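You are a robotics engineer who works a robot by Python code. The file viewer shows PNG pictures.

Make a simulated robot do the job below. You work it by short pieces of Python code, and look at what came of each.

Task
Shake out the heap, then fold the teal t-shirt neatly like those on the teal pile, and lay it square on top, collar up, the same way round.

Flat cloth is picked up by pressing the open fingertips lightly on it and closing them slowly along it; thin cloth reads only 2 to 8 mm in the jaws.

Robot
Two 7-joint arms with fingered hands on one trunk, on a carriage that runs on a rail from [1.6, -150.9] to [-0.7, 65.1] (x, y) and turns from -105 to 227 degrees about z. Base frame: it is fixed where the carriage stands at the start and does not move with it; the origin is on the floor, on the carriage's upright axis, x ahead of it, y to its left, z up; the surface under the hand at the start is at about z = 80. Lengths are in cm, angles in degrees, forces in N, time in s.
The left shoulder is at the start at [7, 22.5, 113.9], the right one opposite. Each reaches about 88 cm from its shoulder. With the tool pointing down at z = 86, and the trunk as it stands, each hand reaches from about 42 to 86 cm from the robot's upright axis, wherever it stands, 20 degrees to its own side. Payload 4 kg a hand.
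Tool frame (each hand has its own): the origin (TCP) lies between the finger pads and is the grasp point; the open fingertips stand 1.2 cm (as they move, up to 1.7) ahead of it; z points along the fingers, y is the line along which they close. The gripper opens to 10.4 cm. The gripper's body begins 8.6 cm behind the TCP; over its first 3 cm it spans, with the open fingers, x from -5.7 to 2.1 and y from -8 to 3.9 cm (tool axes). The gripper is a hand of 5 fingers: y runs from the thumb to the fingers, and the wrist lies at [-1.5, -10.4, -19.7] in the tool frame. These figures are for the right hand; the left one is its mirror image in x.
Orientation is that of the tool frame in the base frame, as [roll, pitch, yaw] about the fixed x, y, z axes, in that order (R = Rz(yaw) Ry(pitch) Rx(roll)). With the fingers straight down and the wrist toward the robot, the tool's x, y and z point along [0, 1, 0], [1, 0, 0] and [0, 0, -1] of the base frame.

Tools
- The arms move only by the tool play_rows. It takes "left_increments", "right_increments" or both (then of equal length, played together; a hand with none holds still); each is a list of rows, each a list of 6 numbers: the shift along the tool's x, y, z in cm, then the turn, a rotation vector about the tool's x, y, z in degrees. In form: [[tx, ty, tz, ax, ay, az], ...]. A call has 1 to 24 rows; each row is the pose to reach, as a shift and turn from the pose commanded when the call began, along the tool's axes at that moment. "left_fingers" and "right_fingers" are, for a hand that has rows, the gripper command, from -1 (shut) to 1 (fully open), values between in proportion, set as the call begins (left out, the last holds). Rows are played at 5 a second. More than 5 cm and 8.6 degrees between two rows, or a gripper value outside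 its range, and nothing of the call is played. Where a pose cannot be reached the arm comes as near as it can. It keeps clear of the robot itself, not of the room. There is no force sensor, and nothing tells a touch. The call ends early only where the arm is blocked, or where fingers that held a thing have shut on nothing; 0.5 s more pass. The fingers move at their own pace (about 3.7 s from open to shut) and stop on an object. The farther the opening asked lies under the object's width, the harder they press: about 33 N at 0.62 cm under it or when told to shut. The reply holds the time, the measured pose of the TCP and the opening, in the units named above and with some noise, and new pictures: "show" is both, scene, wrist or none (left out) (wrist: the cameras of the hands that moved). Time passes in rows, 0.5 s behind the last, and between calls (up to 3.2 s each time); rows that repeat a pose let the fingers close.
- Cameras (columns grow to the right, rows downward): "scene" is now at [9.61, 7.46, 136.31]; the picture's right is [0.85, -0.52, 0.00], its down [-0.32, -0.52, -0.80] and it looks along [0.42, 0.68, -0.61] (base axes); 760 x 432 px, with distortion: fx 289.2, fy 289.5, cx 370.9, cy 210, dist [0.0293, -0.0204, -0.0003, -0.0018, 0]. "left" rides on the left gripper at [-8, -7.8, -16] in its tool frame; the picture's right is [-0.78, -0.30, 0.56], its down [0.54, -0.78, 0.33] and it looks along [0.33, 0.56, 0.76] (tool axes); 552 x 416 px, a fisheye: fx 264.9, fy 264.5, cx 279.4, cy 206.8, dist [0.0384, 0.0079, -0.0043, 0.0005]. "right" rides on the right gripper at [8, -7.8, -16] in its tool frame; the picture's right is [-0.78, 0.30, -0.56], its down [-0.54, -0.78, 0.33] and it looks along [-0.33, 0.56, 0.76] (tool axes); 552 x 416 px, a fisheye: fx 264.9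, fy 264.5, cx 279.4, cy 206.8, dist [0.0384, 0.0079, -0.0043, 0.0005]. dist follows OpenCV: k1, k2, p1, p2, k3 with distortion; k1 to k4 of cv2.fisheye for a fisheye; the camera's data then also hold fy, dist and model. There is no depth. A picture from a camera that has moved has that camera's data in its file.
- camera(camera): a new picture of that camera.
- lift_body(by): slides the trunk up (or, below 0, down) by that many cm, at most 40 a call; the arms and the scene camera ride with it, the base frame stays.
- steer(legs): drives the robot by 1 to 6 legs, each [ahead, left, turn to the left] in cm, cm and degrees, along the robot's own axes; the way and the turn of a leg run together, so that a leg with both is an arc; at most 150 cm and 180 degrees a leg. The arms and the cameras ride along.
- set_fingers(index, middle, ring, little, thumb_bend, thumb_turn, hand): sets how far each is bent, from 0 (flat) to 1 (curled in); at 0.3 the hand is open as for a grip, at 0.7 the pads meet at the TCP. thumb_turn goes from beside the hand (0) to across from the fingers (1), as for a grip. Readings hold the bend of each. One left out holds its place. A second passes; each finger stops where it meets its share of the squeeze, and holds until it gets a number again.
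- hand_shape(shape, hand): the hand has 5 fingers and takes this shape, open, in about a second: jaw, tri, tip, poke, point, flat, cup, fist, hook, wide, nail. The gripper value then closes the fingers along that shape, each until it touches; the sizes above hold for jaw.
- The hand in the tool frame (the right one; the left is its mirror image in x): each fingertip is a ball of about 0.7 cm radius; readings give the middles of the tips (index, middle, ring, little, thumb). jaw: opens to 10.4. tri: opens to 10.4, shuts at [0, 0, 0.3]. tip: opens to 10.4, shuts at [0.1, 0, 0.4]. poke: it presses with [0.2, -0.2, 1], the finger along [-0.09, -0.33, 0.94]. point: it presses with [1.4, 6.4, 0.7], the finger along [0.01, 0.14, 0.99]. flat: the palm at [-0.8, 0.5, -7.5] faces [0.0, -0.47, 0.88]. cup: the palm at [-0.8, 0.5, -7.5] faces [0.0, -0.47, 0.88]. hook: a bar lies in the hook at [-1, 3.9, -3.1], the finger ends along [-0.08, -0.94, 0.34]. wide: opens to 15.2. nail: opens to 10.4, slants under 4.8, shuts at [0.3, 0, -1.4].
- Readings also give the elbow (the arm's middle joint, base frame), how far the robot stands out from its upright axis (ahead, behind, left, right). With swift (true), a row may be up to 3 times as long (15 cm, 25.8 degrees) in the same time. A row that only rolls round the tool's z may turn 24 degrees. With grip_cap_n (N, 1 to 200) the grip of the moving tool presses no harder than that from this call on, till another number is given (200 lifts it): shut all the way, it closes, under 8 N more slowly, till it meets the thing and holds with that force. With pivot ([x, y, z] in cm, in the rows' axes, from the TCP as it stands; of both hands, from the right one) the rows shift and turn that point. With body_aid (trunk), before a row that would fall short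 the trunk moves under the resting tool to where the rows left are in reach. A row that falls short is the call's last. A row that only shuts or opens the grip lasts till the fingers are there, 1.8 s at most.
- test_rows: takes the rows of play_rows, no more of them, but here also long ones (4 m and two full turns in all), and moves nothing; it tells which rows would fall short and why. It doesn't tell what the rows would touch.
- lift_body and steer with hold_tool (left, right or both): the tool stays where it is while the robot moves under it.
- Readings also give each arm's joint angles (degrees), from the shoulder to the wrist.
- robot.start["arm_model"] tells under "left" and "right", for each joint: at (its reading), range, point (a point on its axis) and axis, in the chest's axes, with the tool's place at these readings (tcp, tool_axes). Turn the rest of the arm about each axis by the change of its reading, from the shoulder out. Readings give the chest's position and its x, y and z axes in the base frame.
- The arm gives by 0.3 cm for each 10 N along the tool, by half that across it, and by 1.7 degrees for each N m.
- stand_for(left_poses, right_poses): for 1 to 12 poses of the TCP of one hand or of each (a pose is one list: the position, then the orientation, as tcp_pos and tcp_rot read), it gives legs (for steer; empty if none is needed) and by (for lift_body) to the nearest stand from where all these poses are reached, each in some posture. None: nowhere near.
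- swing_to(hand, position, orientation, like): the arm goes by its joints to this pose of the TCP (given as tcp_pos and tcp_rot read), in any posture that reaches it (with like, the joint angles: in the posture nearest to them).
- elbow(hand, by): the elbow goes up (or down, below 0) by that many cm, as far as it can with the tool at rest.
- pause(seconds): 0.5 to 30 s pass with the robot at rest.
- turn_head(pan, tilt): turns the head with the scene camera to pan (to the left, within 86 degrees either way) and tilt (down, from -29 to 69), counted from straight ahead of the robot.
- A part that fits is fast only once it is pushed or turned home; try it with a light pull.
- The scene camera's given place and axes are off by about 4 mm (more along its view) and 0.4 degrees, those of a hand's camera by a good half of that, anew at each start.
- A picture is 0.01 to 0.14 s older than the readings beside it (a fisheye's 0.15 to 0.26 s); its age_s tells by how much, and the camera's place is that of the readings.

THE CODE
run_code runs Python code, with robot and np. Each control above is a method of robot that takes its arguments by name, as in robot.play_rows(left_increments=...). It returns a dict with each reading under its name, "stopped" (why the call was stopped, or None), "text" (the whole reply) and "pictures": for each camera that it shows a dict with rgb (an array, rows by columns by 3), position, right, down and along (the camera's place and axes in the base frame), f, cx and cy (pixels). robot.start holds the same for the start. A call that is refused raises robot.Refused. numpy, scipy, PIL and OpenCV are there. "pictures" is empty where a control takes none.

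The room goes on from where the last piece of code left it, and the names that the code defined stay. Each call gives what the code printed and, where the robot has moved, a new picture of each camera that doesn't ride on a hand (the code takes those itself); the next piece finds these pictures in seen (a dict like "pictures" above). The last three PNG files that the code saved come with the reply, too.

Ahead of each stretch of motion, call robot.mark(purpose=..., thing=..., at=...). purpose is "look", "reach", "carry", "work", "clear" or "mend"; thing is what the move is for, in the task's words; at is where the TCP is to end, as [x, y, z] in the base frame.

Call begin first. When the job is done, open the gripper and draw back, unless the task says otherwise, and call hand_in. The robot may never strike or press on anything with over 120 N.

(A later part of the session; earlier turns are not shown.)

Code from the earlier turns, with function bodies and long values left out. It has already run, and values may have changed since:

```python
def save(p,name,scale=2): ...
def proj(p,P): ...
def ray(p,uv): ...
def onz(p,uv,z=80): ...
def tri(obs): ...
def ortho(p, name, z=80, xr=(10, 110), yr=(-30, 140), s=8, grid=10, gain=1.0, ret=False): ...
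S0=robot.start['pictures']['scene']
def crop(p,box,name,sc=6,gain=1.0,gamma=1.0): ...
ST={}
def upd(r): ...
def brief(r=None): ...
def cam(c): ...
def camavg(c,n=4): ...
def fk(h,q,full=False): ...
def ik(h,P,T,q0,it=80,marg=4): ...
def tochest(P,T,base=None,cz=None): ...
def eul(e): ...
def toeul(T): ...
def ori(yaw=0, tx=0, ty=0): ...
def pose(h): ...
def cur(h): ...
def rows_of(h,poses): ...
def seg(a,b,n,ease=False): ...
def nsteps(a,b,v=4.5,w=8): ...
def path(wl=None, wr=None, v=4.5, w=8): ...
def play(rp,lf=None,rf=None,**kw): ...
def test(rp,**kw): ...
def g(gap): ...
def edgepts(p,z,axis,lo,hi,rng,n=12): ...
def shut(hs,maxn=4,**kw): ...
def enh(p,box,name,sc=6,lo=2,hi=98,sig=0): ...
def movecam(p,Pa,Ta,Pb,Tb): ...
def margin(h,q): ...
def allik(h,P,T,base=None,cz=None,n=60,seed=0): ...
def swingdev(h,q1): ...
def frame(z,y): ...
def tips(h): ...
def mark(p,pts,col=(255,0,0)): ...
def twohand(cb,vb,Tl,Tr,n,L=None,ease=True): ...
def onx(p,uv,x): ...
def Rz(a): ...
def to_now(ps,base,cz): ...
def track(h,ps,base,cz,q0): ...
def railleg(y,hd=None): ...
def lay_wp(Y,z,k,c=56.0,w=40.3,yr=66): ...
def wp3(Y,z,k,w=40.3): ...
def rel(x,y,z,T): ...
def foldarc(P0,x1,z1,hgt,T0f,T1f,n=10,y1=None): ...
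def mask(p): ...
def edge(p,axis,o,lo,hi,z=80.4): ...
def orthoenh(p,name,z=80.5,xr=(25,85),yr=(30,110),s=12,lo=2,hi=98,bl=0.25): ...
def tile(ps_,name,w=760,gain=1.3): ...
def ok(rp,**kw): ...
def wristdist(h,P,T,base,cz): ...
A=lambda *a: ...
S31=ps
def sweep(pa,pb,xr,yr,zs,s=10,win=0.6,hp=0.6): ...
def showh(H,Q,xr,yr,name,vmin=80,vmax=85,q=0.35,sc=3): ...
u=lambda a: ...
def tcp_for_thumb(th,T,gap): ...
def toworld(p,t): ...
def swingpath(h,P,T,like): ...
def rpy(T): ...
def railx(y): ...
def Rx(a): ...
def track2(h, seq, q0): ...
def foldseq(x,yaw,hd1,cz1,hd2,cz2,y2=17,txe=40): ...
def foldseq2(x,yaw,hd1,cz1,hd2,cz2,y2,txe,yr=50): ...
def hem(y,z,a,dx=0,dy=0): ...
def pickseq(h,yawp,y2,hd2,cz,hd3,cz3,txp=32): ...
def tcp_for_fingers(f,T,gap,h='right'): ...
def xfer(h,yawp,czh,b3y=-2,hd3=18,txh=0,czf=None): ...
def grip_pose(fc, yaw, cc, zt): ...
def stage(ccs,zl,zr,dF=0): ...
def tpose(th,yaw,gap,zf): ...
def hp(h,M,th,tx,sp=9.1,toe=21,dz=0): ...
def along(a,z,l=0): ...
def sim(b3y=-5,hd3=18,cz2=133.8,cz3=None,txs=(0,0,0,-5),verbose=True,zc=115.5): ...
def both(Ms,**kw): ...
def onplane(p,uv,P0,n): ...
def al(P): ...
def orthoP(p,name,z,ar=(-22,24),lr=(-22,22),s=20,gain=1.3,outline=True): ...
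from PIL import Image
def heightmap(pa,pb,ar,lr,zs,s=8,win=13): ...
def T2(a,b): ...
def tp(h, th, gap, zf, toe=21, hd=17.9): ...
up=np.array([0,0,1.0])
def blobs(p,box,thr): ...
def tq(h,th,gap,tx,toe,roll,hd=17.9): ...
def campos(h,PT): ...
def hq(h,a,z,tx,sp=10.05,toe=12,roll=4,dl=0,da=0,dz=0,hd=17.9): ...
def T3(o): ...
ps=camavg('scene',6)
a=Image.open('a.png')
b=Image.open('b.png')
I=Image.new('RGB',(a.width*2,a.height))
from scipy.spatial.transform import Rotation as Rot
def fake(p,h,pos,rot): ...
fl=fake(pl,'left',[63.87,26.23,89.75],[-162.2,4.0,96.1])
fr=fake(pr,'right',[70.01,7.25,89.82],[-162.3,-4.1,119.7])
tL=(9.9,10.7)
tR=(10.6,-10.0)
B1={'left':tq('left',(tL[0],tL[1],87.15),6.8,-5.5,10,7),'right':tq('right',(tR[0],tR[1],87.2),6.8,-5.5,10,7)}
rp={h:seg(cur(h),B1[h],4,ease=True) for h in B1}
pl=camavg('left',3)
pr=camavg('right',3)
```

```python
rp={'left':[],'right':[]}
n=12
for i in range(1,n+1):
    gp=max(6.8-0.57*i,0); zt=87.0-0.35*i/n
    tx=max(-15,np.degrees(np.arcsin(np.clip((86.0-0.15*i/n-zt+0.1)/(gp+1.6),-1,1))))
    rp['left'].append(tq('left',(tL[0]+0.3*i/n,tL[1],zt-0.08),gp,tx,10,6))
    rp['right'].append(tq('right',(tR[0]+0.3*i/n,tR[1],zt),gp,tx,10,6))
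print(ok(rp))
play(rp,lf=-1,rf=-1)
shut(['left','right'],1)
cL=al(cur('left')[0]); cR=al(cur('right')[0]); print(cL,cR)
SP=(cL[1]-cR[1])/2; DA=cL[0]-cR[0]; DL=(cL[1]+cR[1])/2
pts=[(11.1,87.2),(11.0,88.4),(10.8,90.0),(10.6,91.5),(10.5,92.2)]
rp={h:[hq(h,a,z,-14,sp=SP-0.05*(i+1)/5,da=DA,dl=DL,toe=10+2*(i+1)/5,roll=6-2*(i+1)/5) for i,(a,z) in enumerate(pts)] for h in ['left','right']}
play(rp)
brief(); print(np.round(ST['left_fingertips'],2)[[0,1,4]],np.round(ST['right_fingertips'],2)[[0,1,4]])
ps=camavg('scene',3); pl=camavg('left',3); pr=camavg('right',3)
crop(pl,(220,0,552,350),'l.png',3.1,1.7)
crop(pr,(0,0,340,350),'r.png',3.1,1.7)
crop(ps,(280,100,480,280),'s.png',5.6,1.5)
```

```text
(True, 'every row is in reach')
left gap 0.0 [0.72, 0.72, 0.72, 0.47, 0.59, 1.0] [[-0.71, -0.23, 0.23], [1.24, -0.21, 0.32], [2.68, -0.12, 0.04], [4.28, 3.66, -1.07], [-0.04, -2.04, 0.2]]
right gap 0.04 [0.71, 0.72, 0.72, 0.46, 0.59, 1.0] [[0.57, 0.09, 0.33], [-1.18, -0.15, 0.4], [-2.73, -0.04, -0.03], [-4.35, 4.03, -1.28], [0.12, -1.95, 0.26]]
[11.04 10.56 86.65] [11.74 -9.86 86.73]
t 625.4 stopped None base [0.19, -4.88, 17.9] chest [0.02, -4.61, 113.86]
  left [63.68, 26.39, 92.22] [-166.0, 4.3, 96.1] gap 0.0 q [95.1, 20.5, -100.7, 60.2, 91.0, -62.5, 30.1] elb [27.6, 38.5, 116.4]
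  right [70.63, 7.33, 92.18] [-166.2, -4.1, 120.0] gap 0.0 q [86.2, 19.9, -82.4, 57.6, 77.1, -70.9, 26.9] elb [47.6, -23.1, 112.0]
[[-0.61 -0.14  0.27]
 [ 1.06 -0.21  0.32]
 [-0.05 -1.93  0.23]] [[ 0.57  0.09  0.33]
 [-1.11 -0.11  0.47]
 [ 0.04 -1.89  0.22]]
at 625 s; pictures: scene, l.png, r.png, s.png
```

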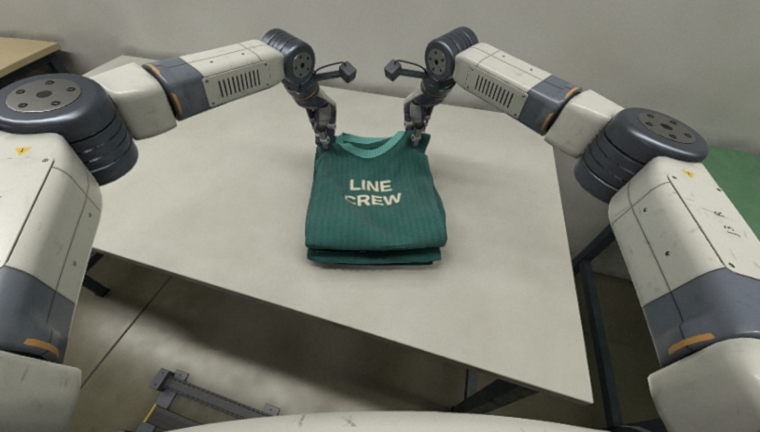

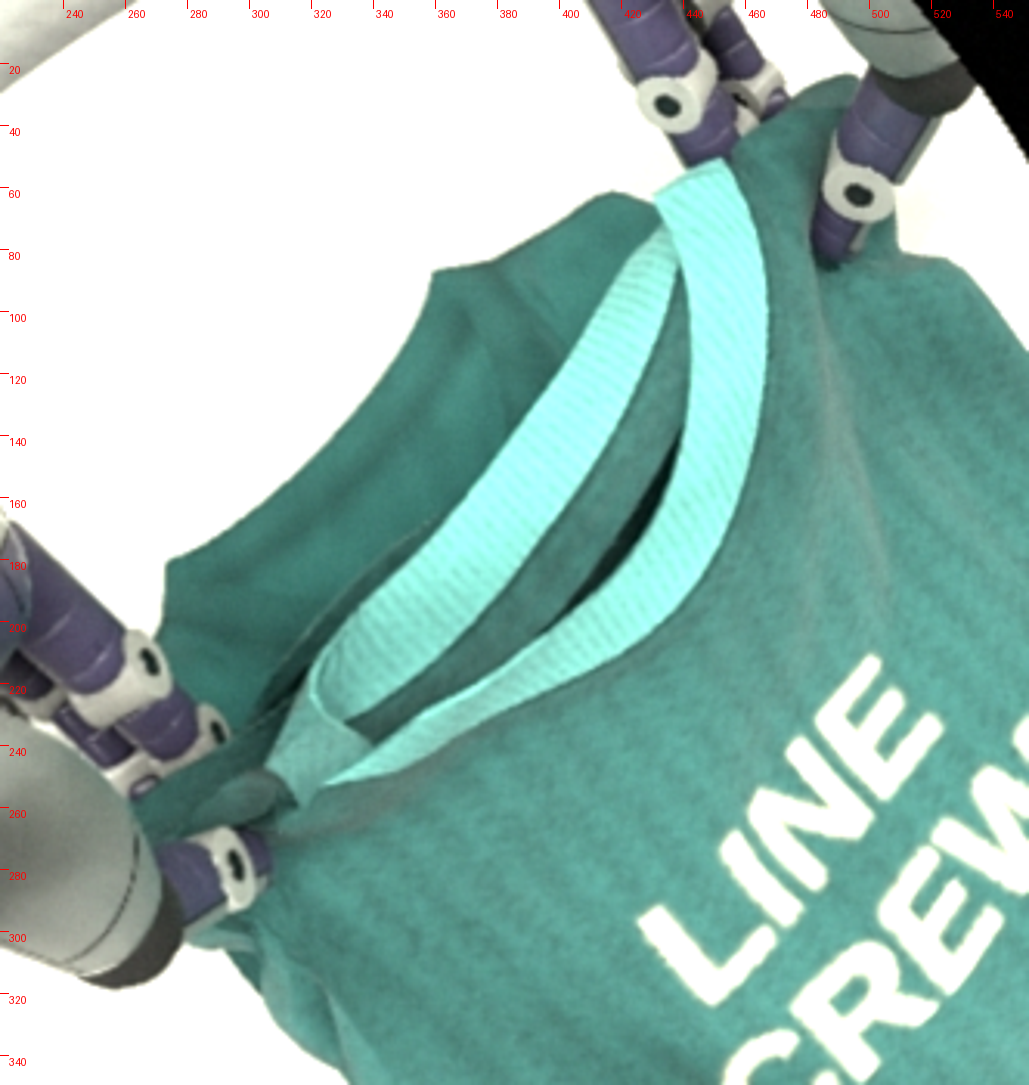

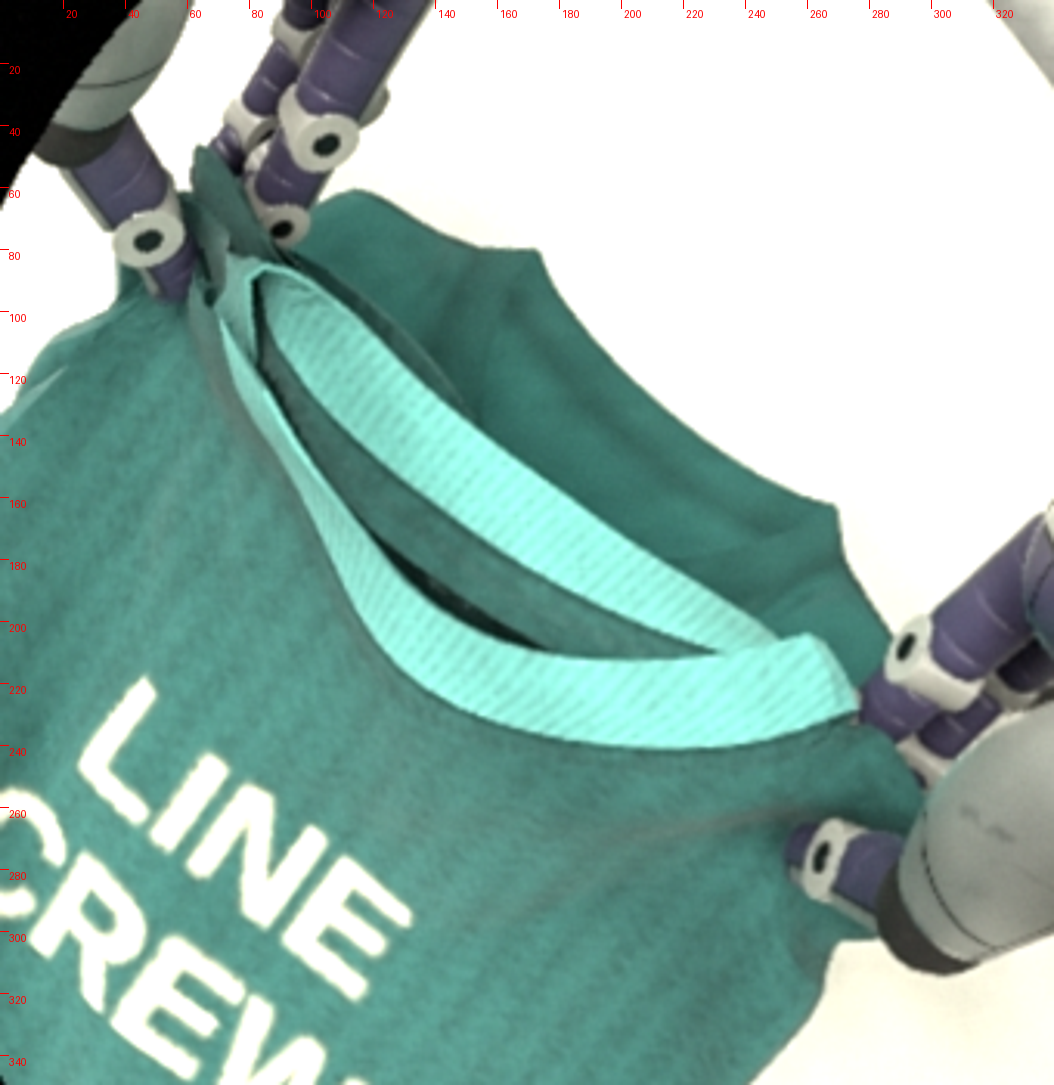

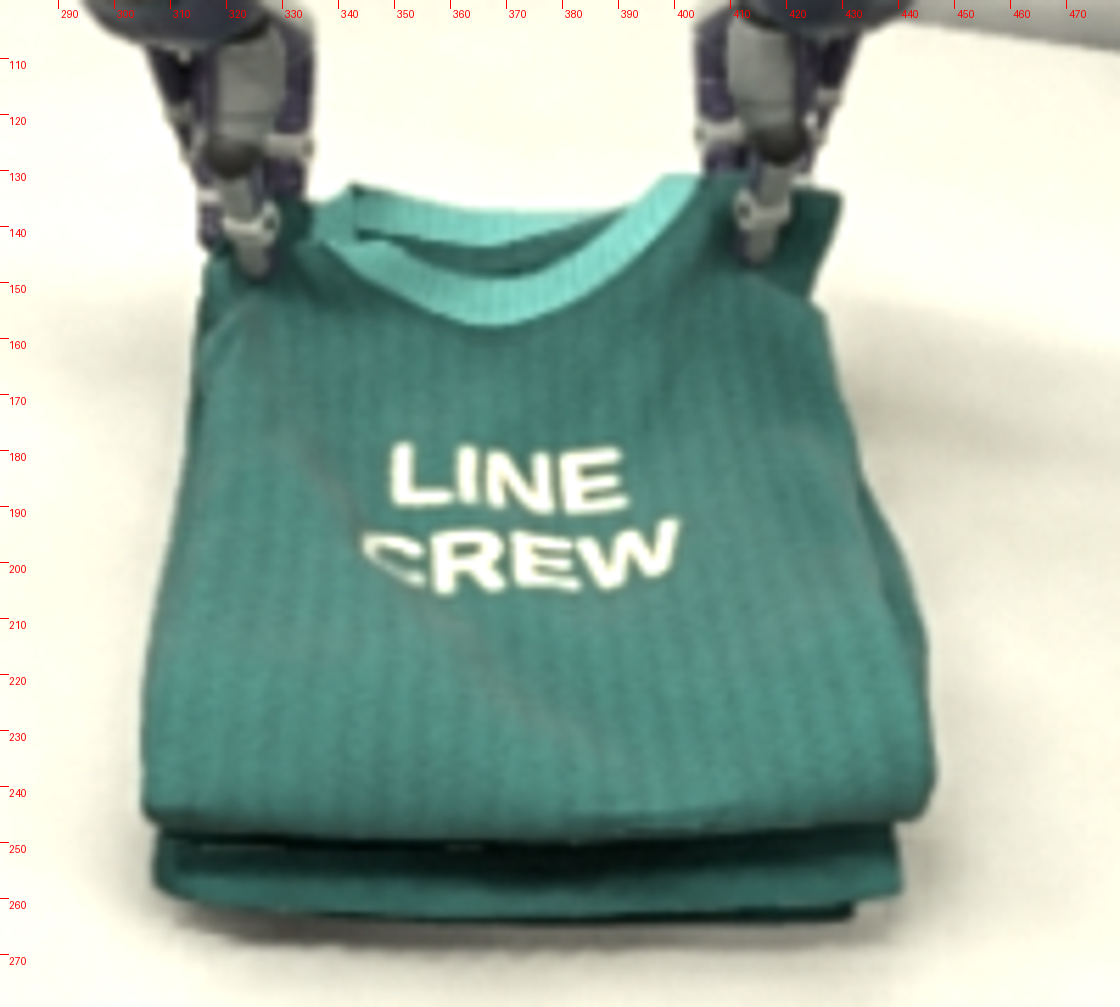

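```python
print('pile tips',T2((pl,(273,181.5)),(pr,(173,80.5))),T2((pl,(359,87.5)),(pr,(269,162.5))))
print([al(onz(ps,uv,87)).tolist() for uv in [(306,245),(370,249),(444,245)]])
robot.mark(purpose='mend',thing='folded teal t-shirt',at=[round(float(x),1) for x in along(6,104,2)])
pts=[(10.2,92.9,0),(9.4,94.4,0),(8.3,96.3,0.1),(7.2,98.2,0.3),(6.4,100,0.7),(6.0,101.6,1.2),(5.9,102.9,1.6),(5.9,103.7,1.85),(5.9,104,1.9)]
rp={h:[hq(h,a,z,-14,sp=SP-0.05,da=DA,dl=DL+l) for i,(a,z,l) in enumerate(pts)] for h in ['left','right']}
print(ok(rp)); play(rp)
brief(); print(np.round(ST['left_fingertips'],2)[[0,1,4]],np.round(ST['right_fingertips'],2)[[0,1,4]])
ps=camavg('scene',3); pl=camavg('left',3); pr=camavg('right',3)
crop(pl,(220,0,552,416),'l.png',2.6,1.7)
crop(pr,(0,0,340,416),'r.png',2.6,1.7)
crop(ps,(270,70,490,280),'s.png',5,1.5)
```

```text
pile tips ([19.09, 8.81, 84.81], 0.01) ([19.7, -5.23, 85.43], 0.04)
[[-16.31, 13.04, 87.0], [-17.27, 0.64, 87.0], [-16.39, -13.72, 87.0]]
(True, 'every row is in reach')
t 627.9 stopped None base [0.19, -4.87, 17.9] chest [0.03, -4.59, 113.85]
  left [58.77, 26.76, 104.01] [-166.0, 4.2, 96.0] gap 0.0 q [106.3, 28.1, -97.0, 72.6, 94.3, -73.5, 34.2] elb [23.7, 41.7, 122.3]
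  right [65.73, 7.77, 103.95] [-166.1, -4.1, 120.0] gap 0.0 q [95.9, 22.5, -79.1, 68.6, 80.6, -82.9, 34.8] elb [47.4, -24.7, 117.6]
[[-0.61 -0.14  0.27]
 [ 1.06 -0.21  0.32]
 [-0.05 -1.93  0.23]] [[ 0.57  0.09  0.33]
 [-1.11 -0.11  0.47]
 [ 0.04 -1.89  0.22]]
at 628 s; pictures: scene, l.png, r.png, s.png
```

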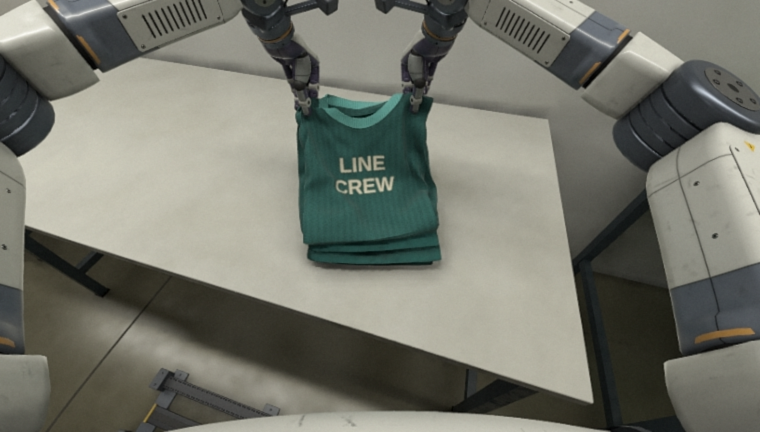

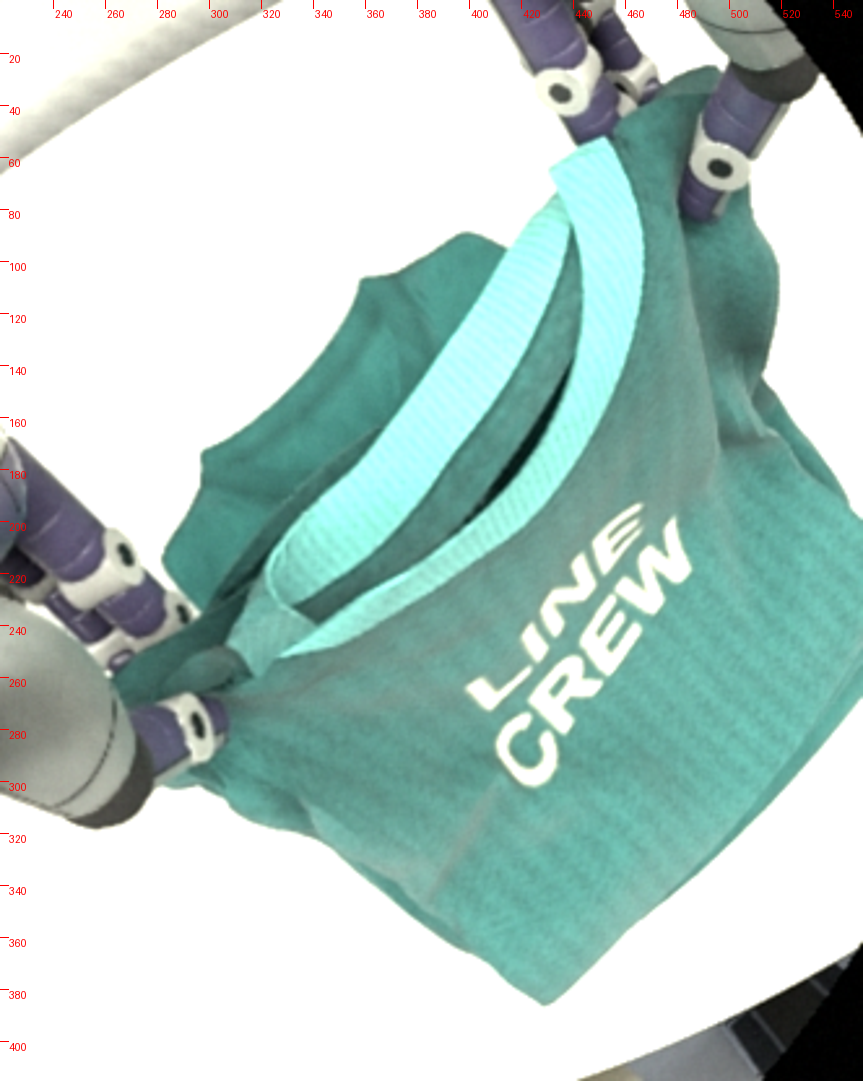

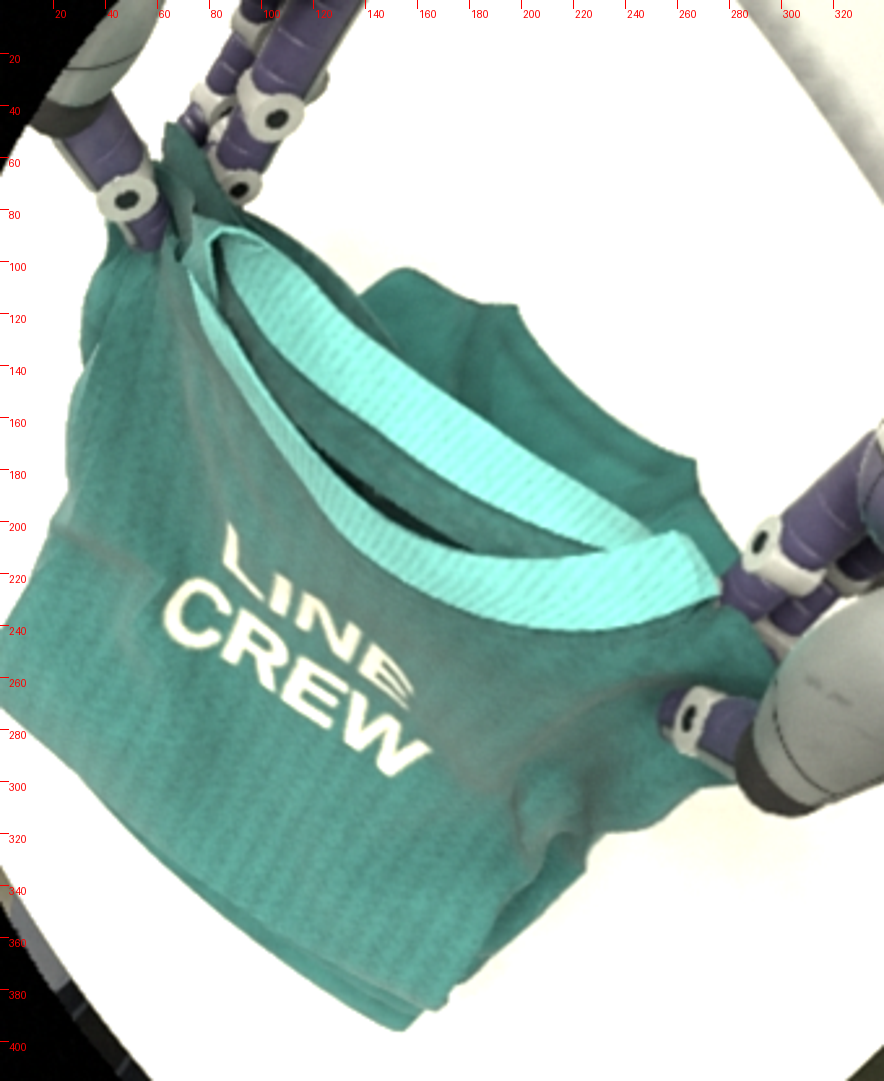

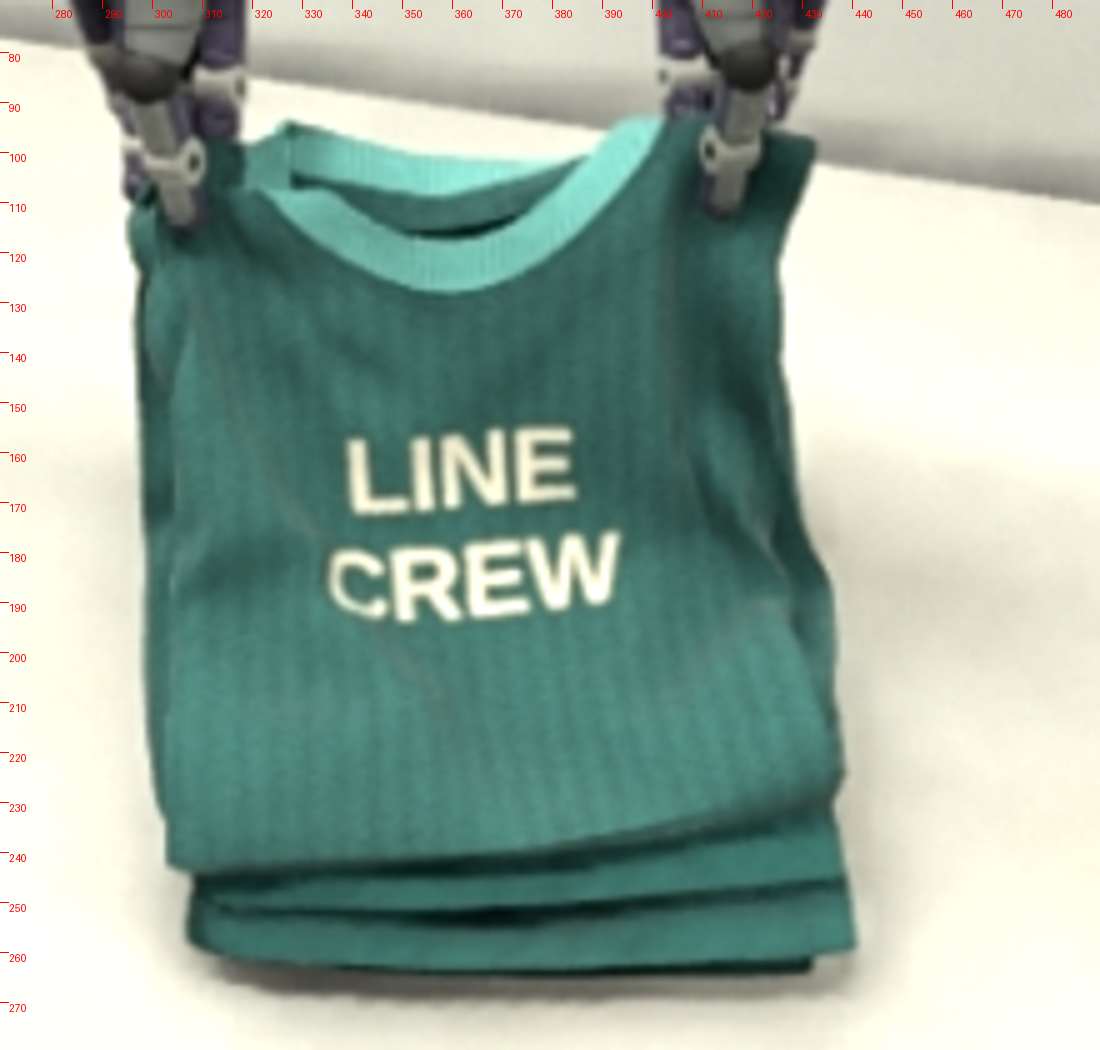

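```python
print('pile tips',T2((pl,(297.5,173.5)),(pr,(198,117))),T2((pl,(358.5,107)),(pr,(267,176.5))))
print('packet L',T3([(pl,(429,386)),(ps,(303,243))]),'R',T3([(pr,(169,388)),(ps,(436.5,230))]))
print('packet edge',[al(onz(ps,uv,87)).tolist() for uv in [(303,243),(370,240),(437,229),(438,222),(299,210)]])
print('top shirt edge',[al(onz(ps,uv,84.8)).tolist() for uv in [(310,250),(370,251),(438,246)]])
print('2nd shirt edge',[al(onz(ps,uv,83.1)).tolist() for uv in [(308,258),(370,263),(441,259)]])
```

```text
pile tips ([18.78, 8.8, 85.47], 0.09) ([19.37, -5.13, 86.13], 0.13)
packet L ([-16.19, 13.57, 87.53], 0.02) R ([-12.57, -13.15, 86.79], 0.29)
packet edge [[-15.85, 13.7, 87.0], [-15.19, 0.65, 87.0], [-12.55, -12.93, 87.0], [-10.77, -13.4, 87.0], [-7.47, 15.79, 87.0]]
top shirt edge [[-16.06, 12.66, 84.8], [-16.34, 0.66, 84.8], [-15.19, -13.12, 84.8]]
2nd shirt edge [[-16.89, 13.23, 83.1], [-18.09, 0.66, 83.1], [-17.2, -13.72, 83.1]]
at 628 s; pictures: none, as the robot has not moved
```

```python
robot.mark(purpose='carry',thing='folded teal t-shirt',at=[round(float(x),1) for x in along(12.4,92.3,1.3)])
# (left along, right along, z, lateral)
pts=[(5.9,6.25,104,2.0),(6.6,6.3,103.9,1.4),(7.3,6.5,103.6,1.0),(8.0,7.3,102.6,1.0),(8.8,8.4,101.1,1.05),(9.6,9.6,99.3,1.1),(10.4,10.8,97.3,1.15),(11.1,11.9,95.3,1.2),(11.7,12.7,93.6,1.25),(12.0,13.1,92.6,1.3),(12.1,13.2,92.3,1.3)]
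rp={h:[hq(h,(a+b)/2,z,-14,sp=SP-0.05,da=a-b,dl=l) for (a,b,z,l) in pts] for h in ['left','right']}
print(ok(rp)); play(rp)
brief(); print(np.round(ST['left_fingertips'],2)[[0,1,4]],np.round(ST['right_fingertips'],2)[[0,1,4]])
ps=camavg('scene',4); pl=camavg('left',3); pr=camavg('right',3)
crop(pl,(220,0,552,416),'l.png',2.6,1.7)
crop(pr,(0,0,340,416),'r.png',2.6,1.7)
crop(ps,(280,100,480,280),'s.png',5.6,1.5)
```

```text
(True, 'every row is in reach')
t 631.1 stopped None base [0.19, -4.87, 17.9] chest [0.03, -4.59, 113.9]
  left [65.29, 27.88, 92.29] [-166.0, 4.3, 96.1] gap 0.0 q [94.2, 18.1, -100.0, 52.6, 93.1, -62.9, 24.4] elb [28.4, 37.3, 116.0]
  right [72.61, 8.92, 92.33] [-166.1, -4.1, 120.0] gap 0.0 q [86.7, 13.9, -81.7, 46.4, 78.2, -70.2, 21.4] elb [47.3, -19.6, 112.3]
[[-0.61 -0.14  0.27]
 [ 1.06 -0.21  0.32]
 [-0.05 -1.93  0.23]] [[ 0.57  0.09  0.33]
 [-1.11 -0.11  0.47]
 [ 0.04 -1.89  0.22]]
at 631 s; pictures: scene, l.png, r.png, s.png
```

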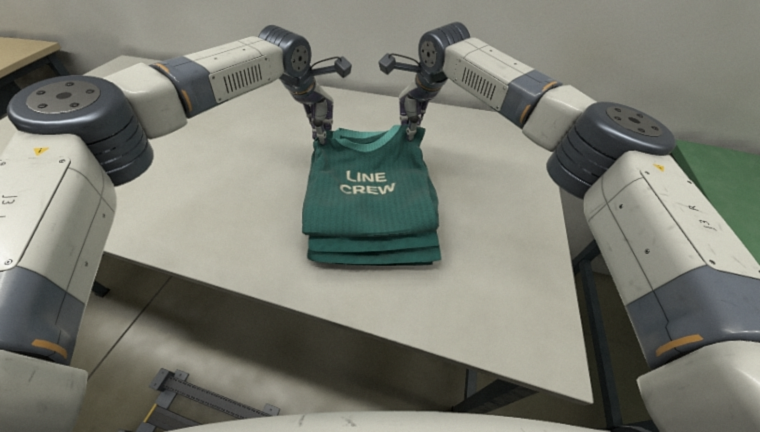

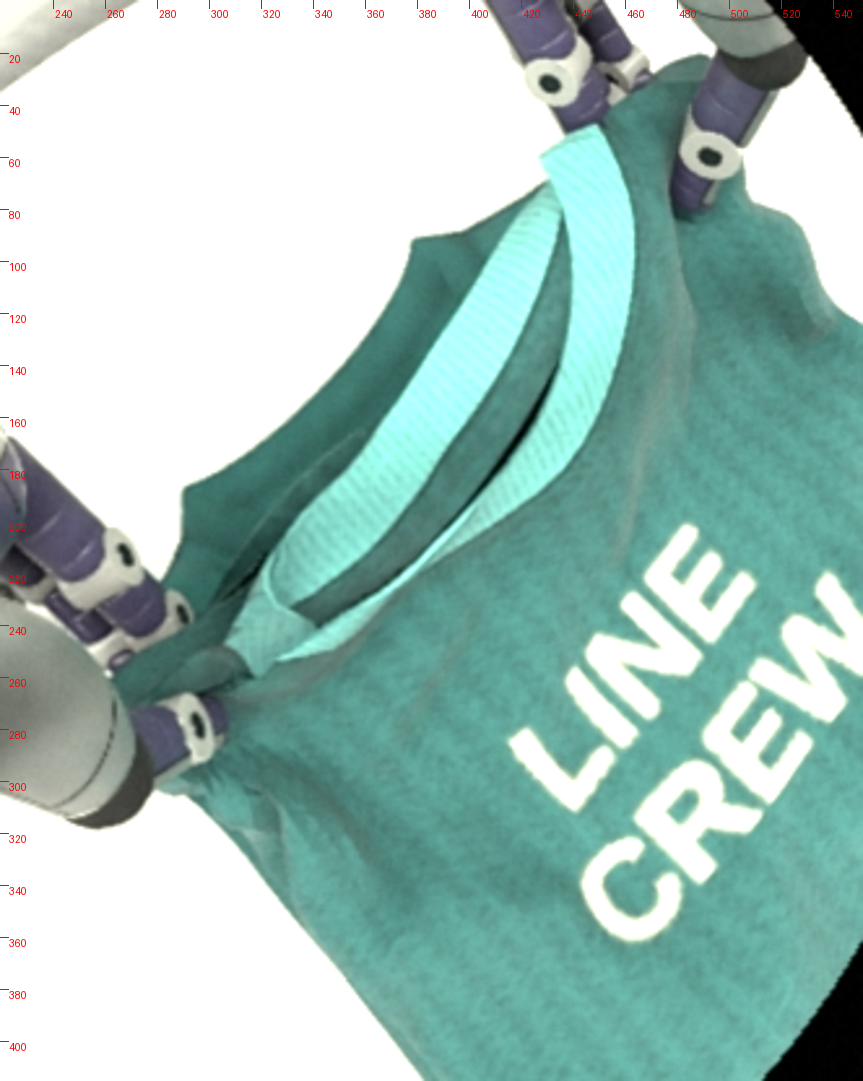

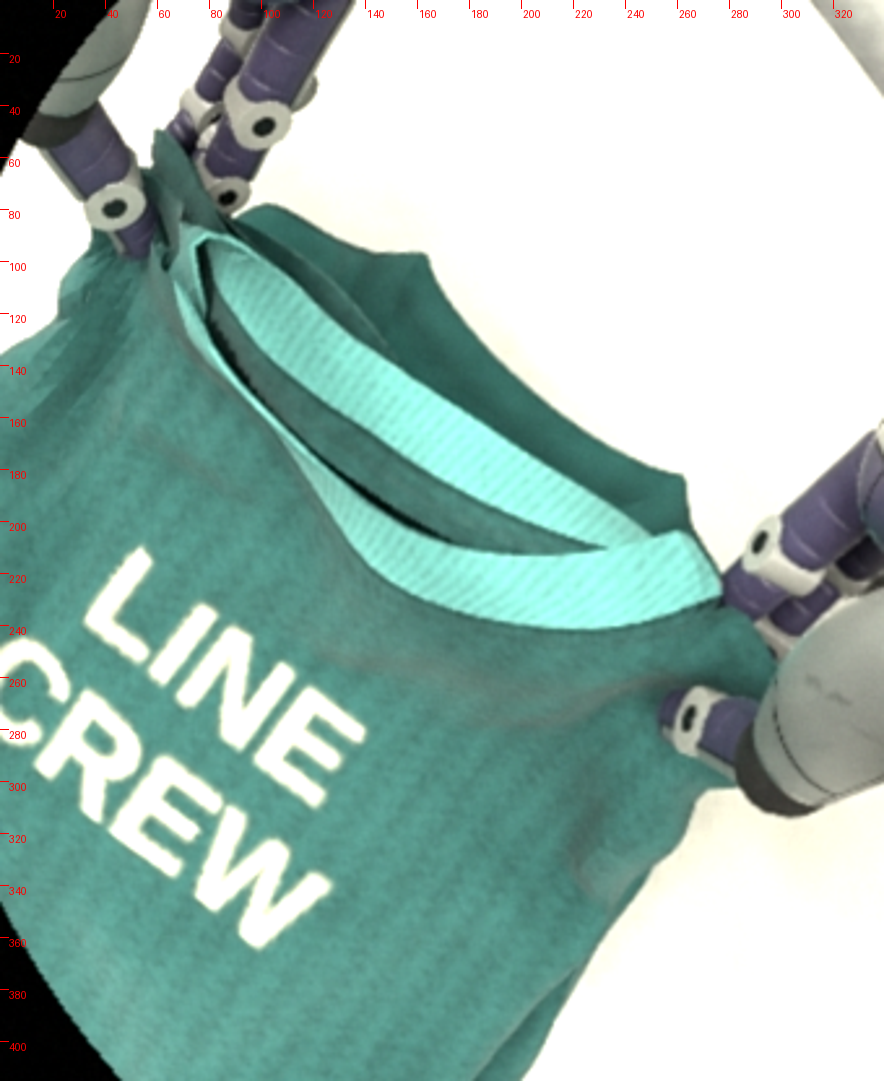

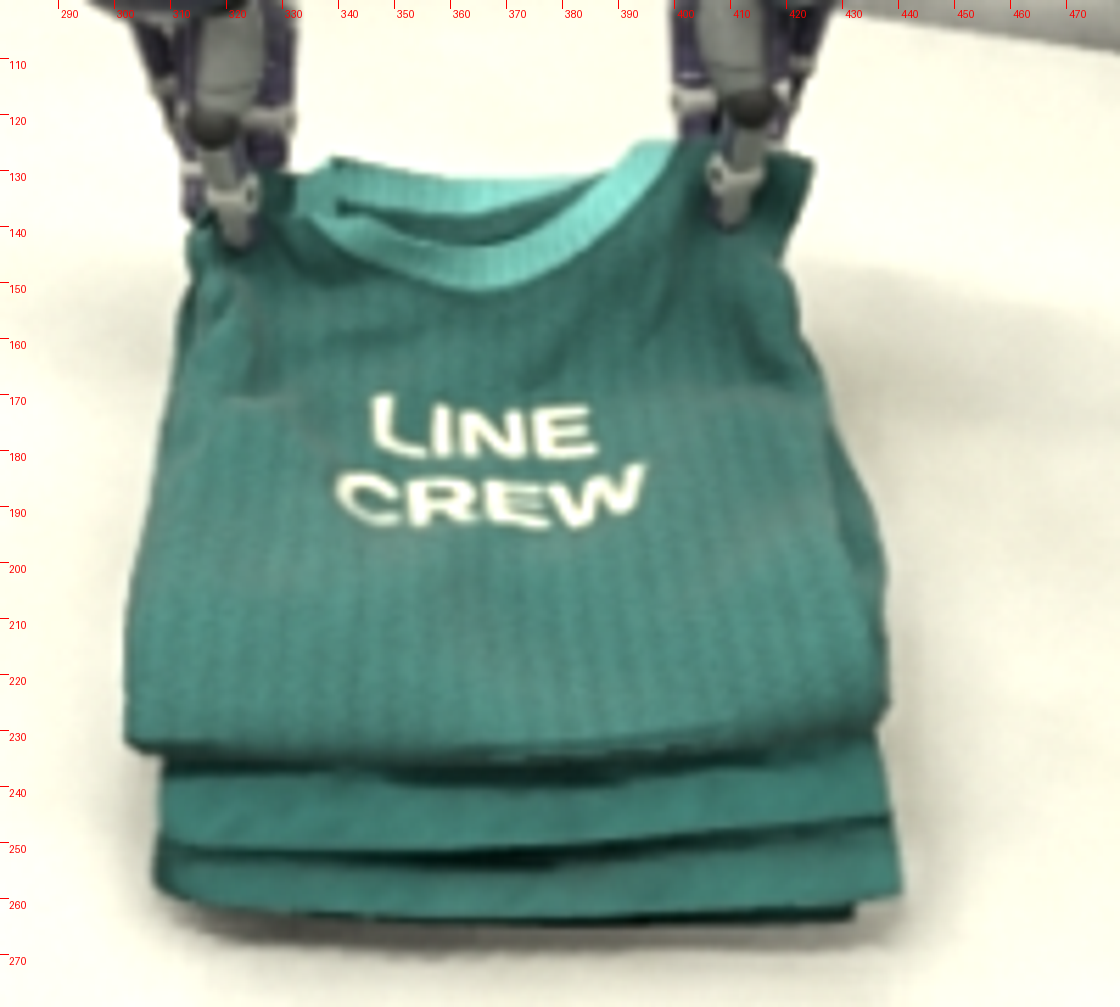

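```python
robot.mark(purpose='carry',thing='folded teal t-shirt',at=[round(float(x),1) for x in along(14.9,88.3,1.4)])
pts=[(12.4,13.55,92.0,-13.5),(13.0,14.25,91.2,-12.5),(13.6,15.0,90.1,-11.5),(14.0,15.45,89.1,-10.5),(14.15,15.6,88.5,-10),(14.2,15.65,88.3,-10)]
rp={h:[hq(h,(a+b)/2,z,tx,sp=SP-0.05,da=a-b,dl=1.4) for (a,b,z,tx) in pts] for h in ['left','right']}
o=ok(rp); print(o); assert o[0]; play(rp)
thL=al(tips('left')[4]); thR=al(tips('right')[4]); print(thL,thR)
D={'left':tq('left',(thL[0],thL[1]+0.1,88.8),6.8,3,12,4),'right':tq('right',(thR[0],thR[1]-0.1,88.8),6.8,3,12,4)}
robot.mark(purpose='clear',thing='folded teal t-shirt',at=[round(float(x),1) for x in (D['left'][0]+D['right'][0])/2])
rp={h:seg(cur(h),D[h],12) for h in D}; o=ok(rp); print(o, al(campos('left',D['left'])),al(campos('right',D['right']))); assert o[0]; play(rp,lf=g(6.8),rf=g(6.8))
brief(); print([al(x).tolist() for x in tips('left')]); print([al(x).tolist() for x in tips('right')])
ps=camavg('scene',4); pl=camavg('left',3); pr=camavg('right',3)
crop(pl,(220,30,552,350),'l.png',3.3,1.7)
crop(pr,(0,30,340,350),'r.png',3.3,1.7)
crop(ps,(280,100,480,280),'s.png',5.6,1.5)
```

```text
(True, 'every row is in reach')
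[12.27 11.9  88.43] [13.73 -9.1  88.47]
(True, 'every row is in reach') [  6.49   6.22 105.41] [  7.95  -3.42 105.41]
t 635.5 stopped None base [0.19, -4.88, 17.9] chest [0.02, -4.62, 113.78]
  left [69.37, 28.88, 89.33] [177.0, 3.9, 95.8] gap 6.79 q [91.2, 21.5, -103.5, 59.4, 78.4, -42.7, 36.3] elb [27.3, 39.0, 114.0]
  right [76.83, 10.81, 89.36] [176.9, -3.7, 120.0] gap 6.68 q [82.5, 17.2, -84.5, 52.3, 67.1, -50.4, 29.8] elb [47.3, -21.49, 109.6]
[[20.2, 9.62, 89.18], [20.57, 11.27, 89.05], [21.06, 12.97, 89.24], [21.51, 14.51, 90.63], [12.11, 11.96, 88.89]]
[[21.69, -6.85, 89.31], [22.02, -8.53, 89.09], [22.43, -10.06, 89.41], [22.6, -11.77, 90.45], [13.76, -9.28, 88.85]]
at 635 s; pictures: scene, l.png, r.png, s.png
```

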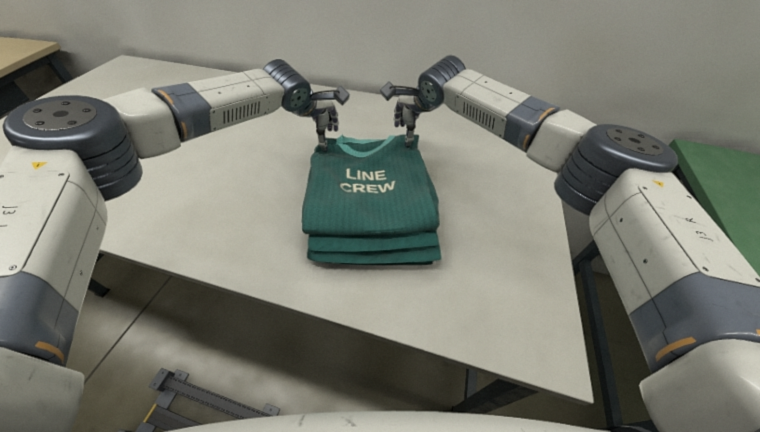

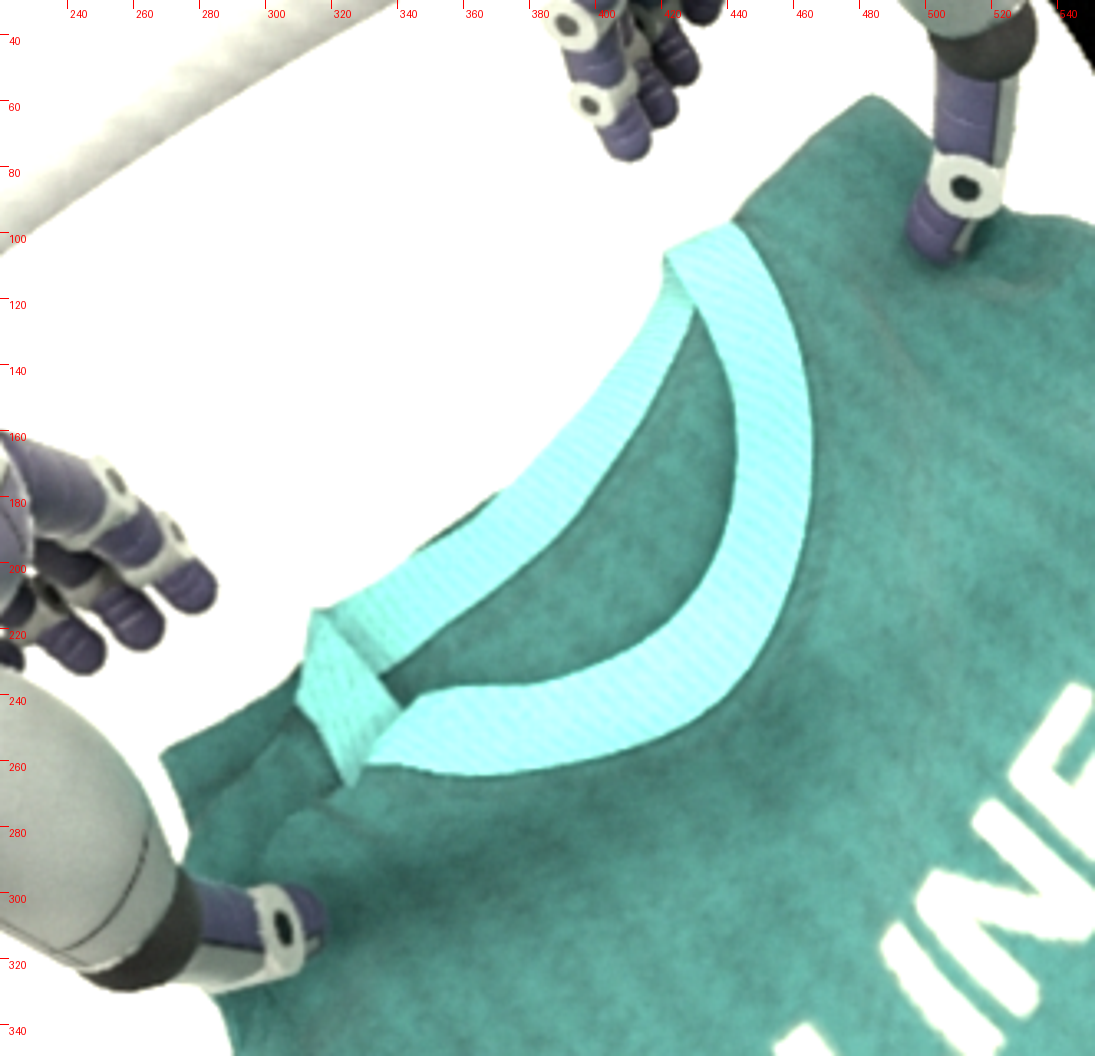

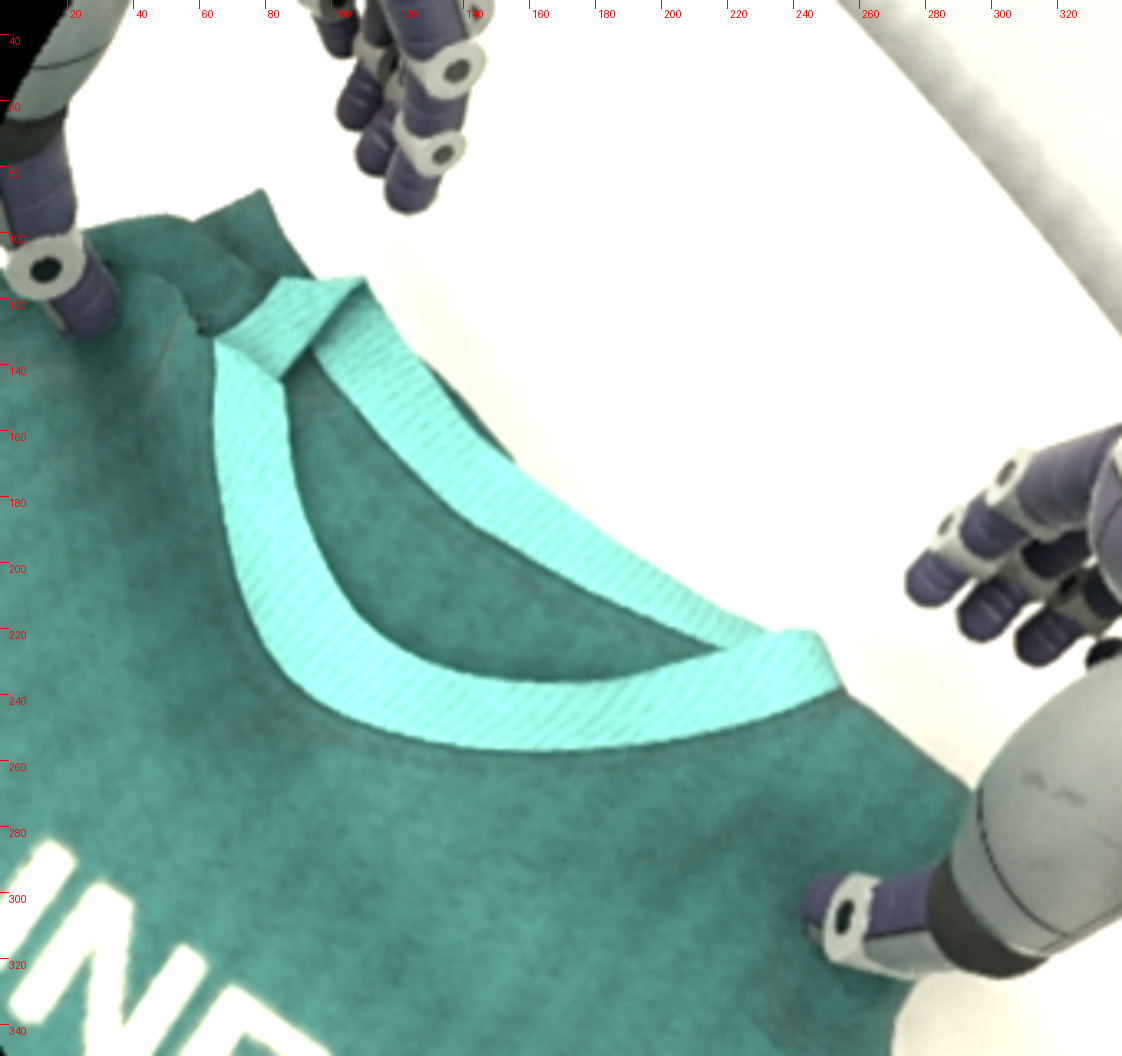

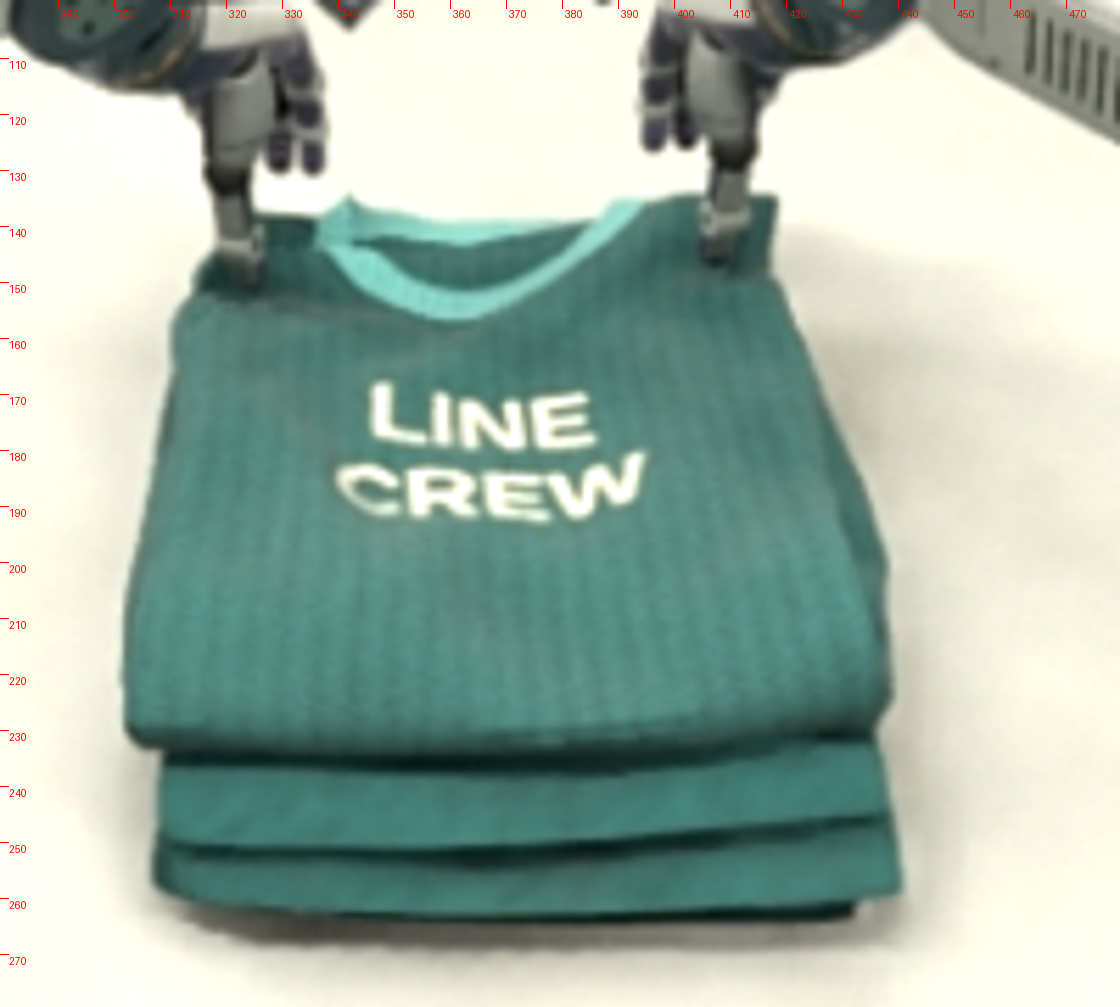

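```python
E={h:(cur(h)[0]+7*up,cur(h)[1]) for h in ['left','right']}
robot.mark(purpose='clear',thing='folded teal t-shirt',at=[round(float(x),1) for x in (E['left'][0]+E['right'][0])/2])
rp={h:seg(cur(h),E[h],5,ease=True) for h in E}; print(ok(rp)); play(rp)
brief()
ps=camavg('scene',4); pl=camavg('left',3); pr=camavg('right',3)
crop(pl,(220,30,552,416),'l.png',2.8,1.6)
crop(pr,(0,30,340,416),'r.png',2.8,1.6)
crop(ps,(280,90,480,280),'s.png',5.6,1.5)
```

```text
(True, 'every row is in reach')
t 637.0 stopped None base [0.19, -4.87, 17.9] chest [0.04, -4.59, 113.87]
  left [69.39, 28.93, 96.28] [177.1, 3.9, 95.8] gap 6.79 q [96.9, 22.1, -101.2, 60.3, 82.4, -48.8, 33.6] elb [26.9, 39.3, 117.3]
  right [76.79, 10.79, 96.34] [176.9, -3.8, 120.0] gap 6.68 q [87.7, 17.6, -81.6, 53.5, 69.2, -57.1, 28.4] elb [47.6, -21.7, 112.8]
at 637 s; pictures: scene, l.png, r.png, s.png
```

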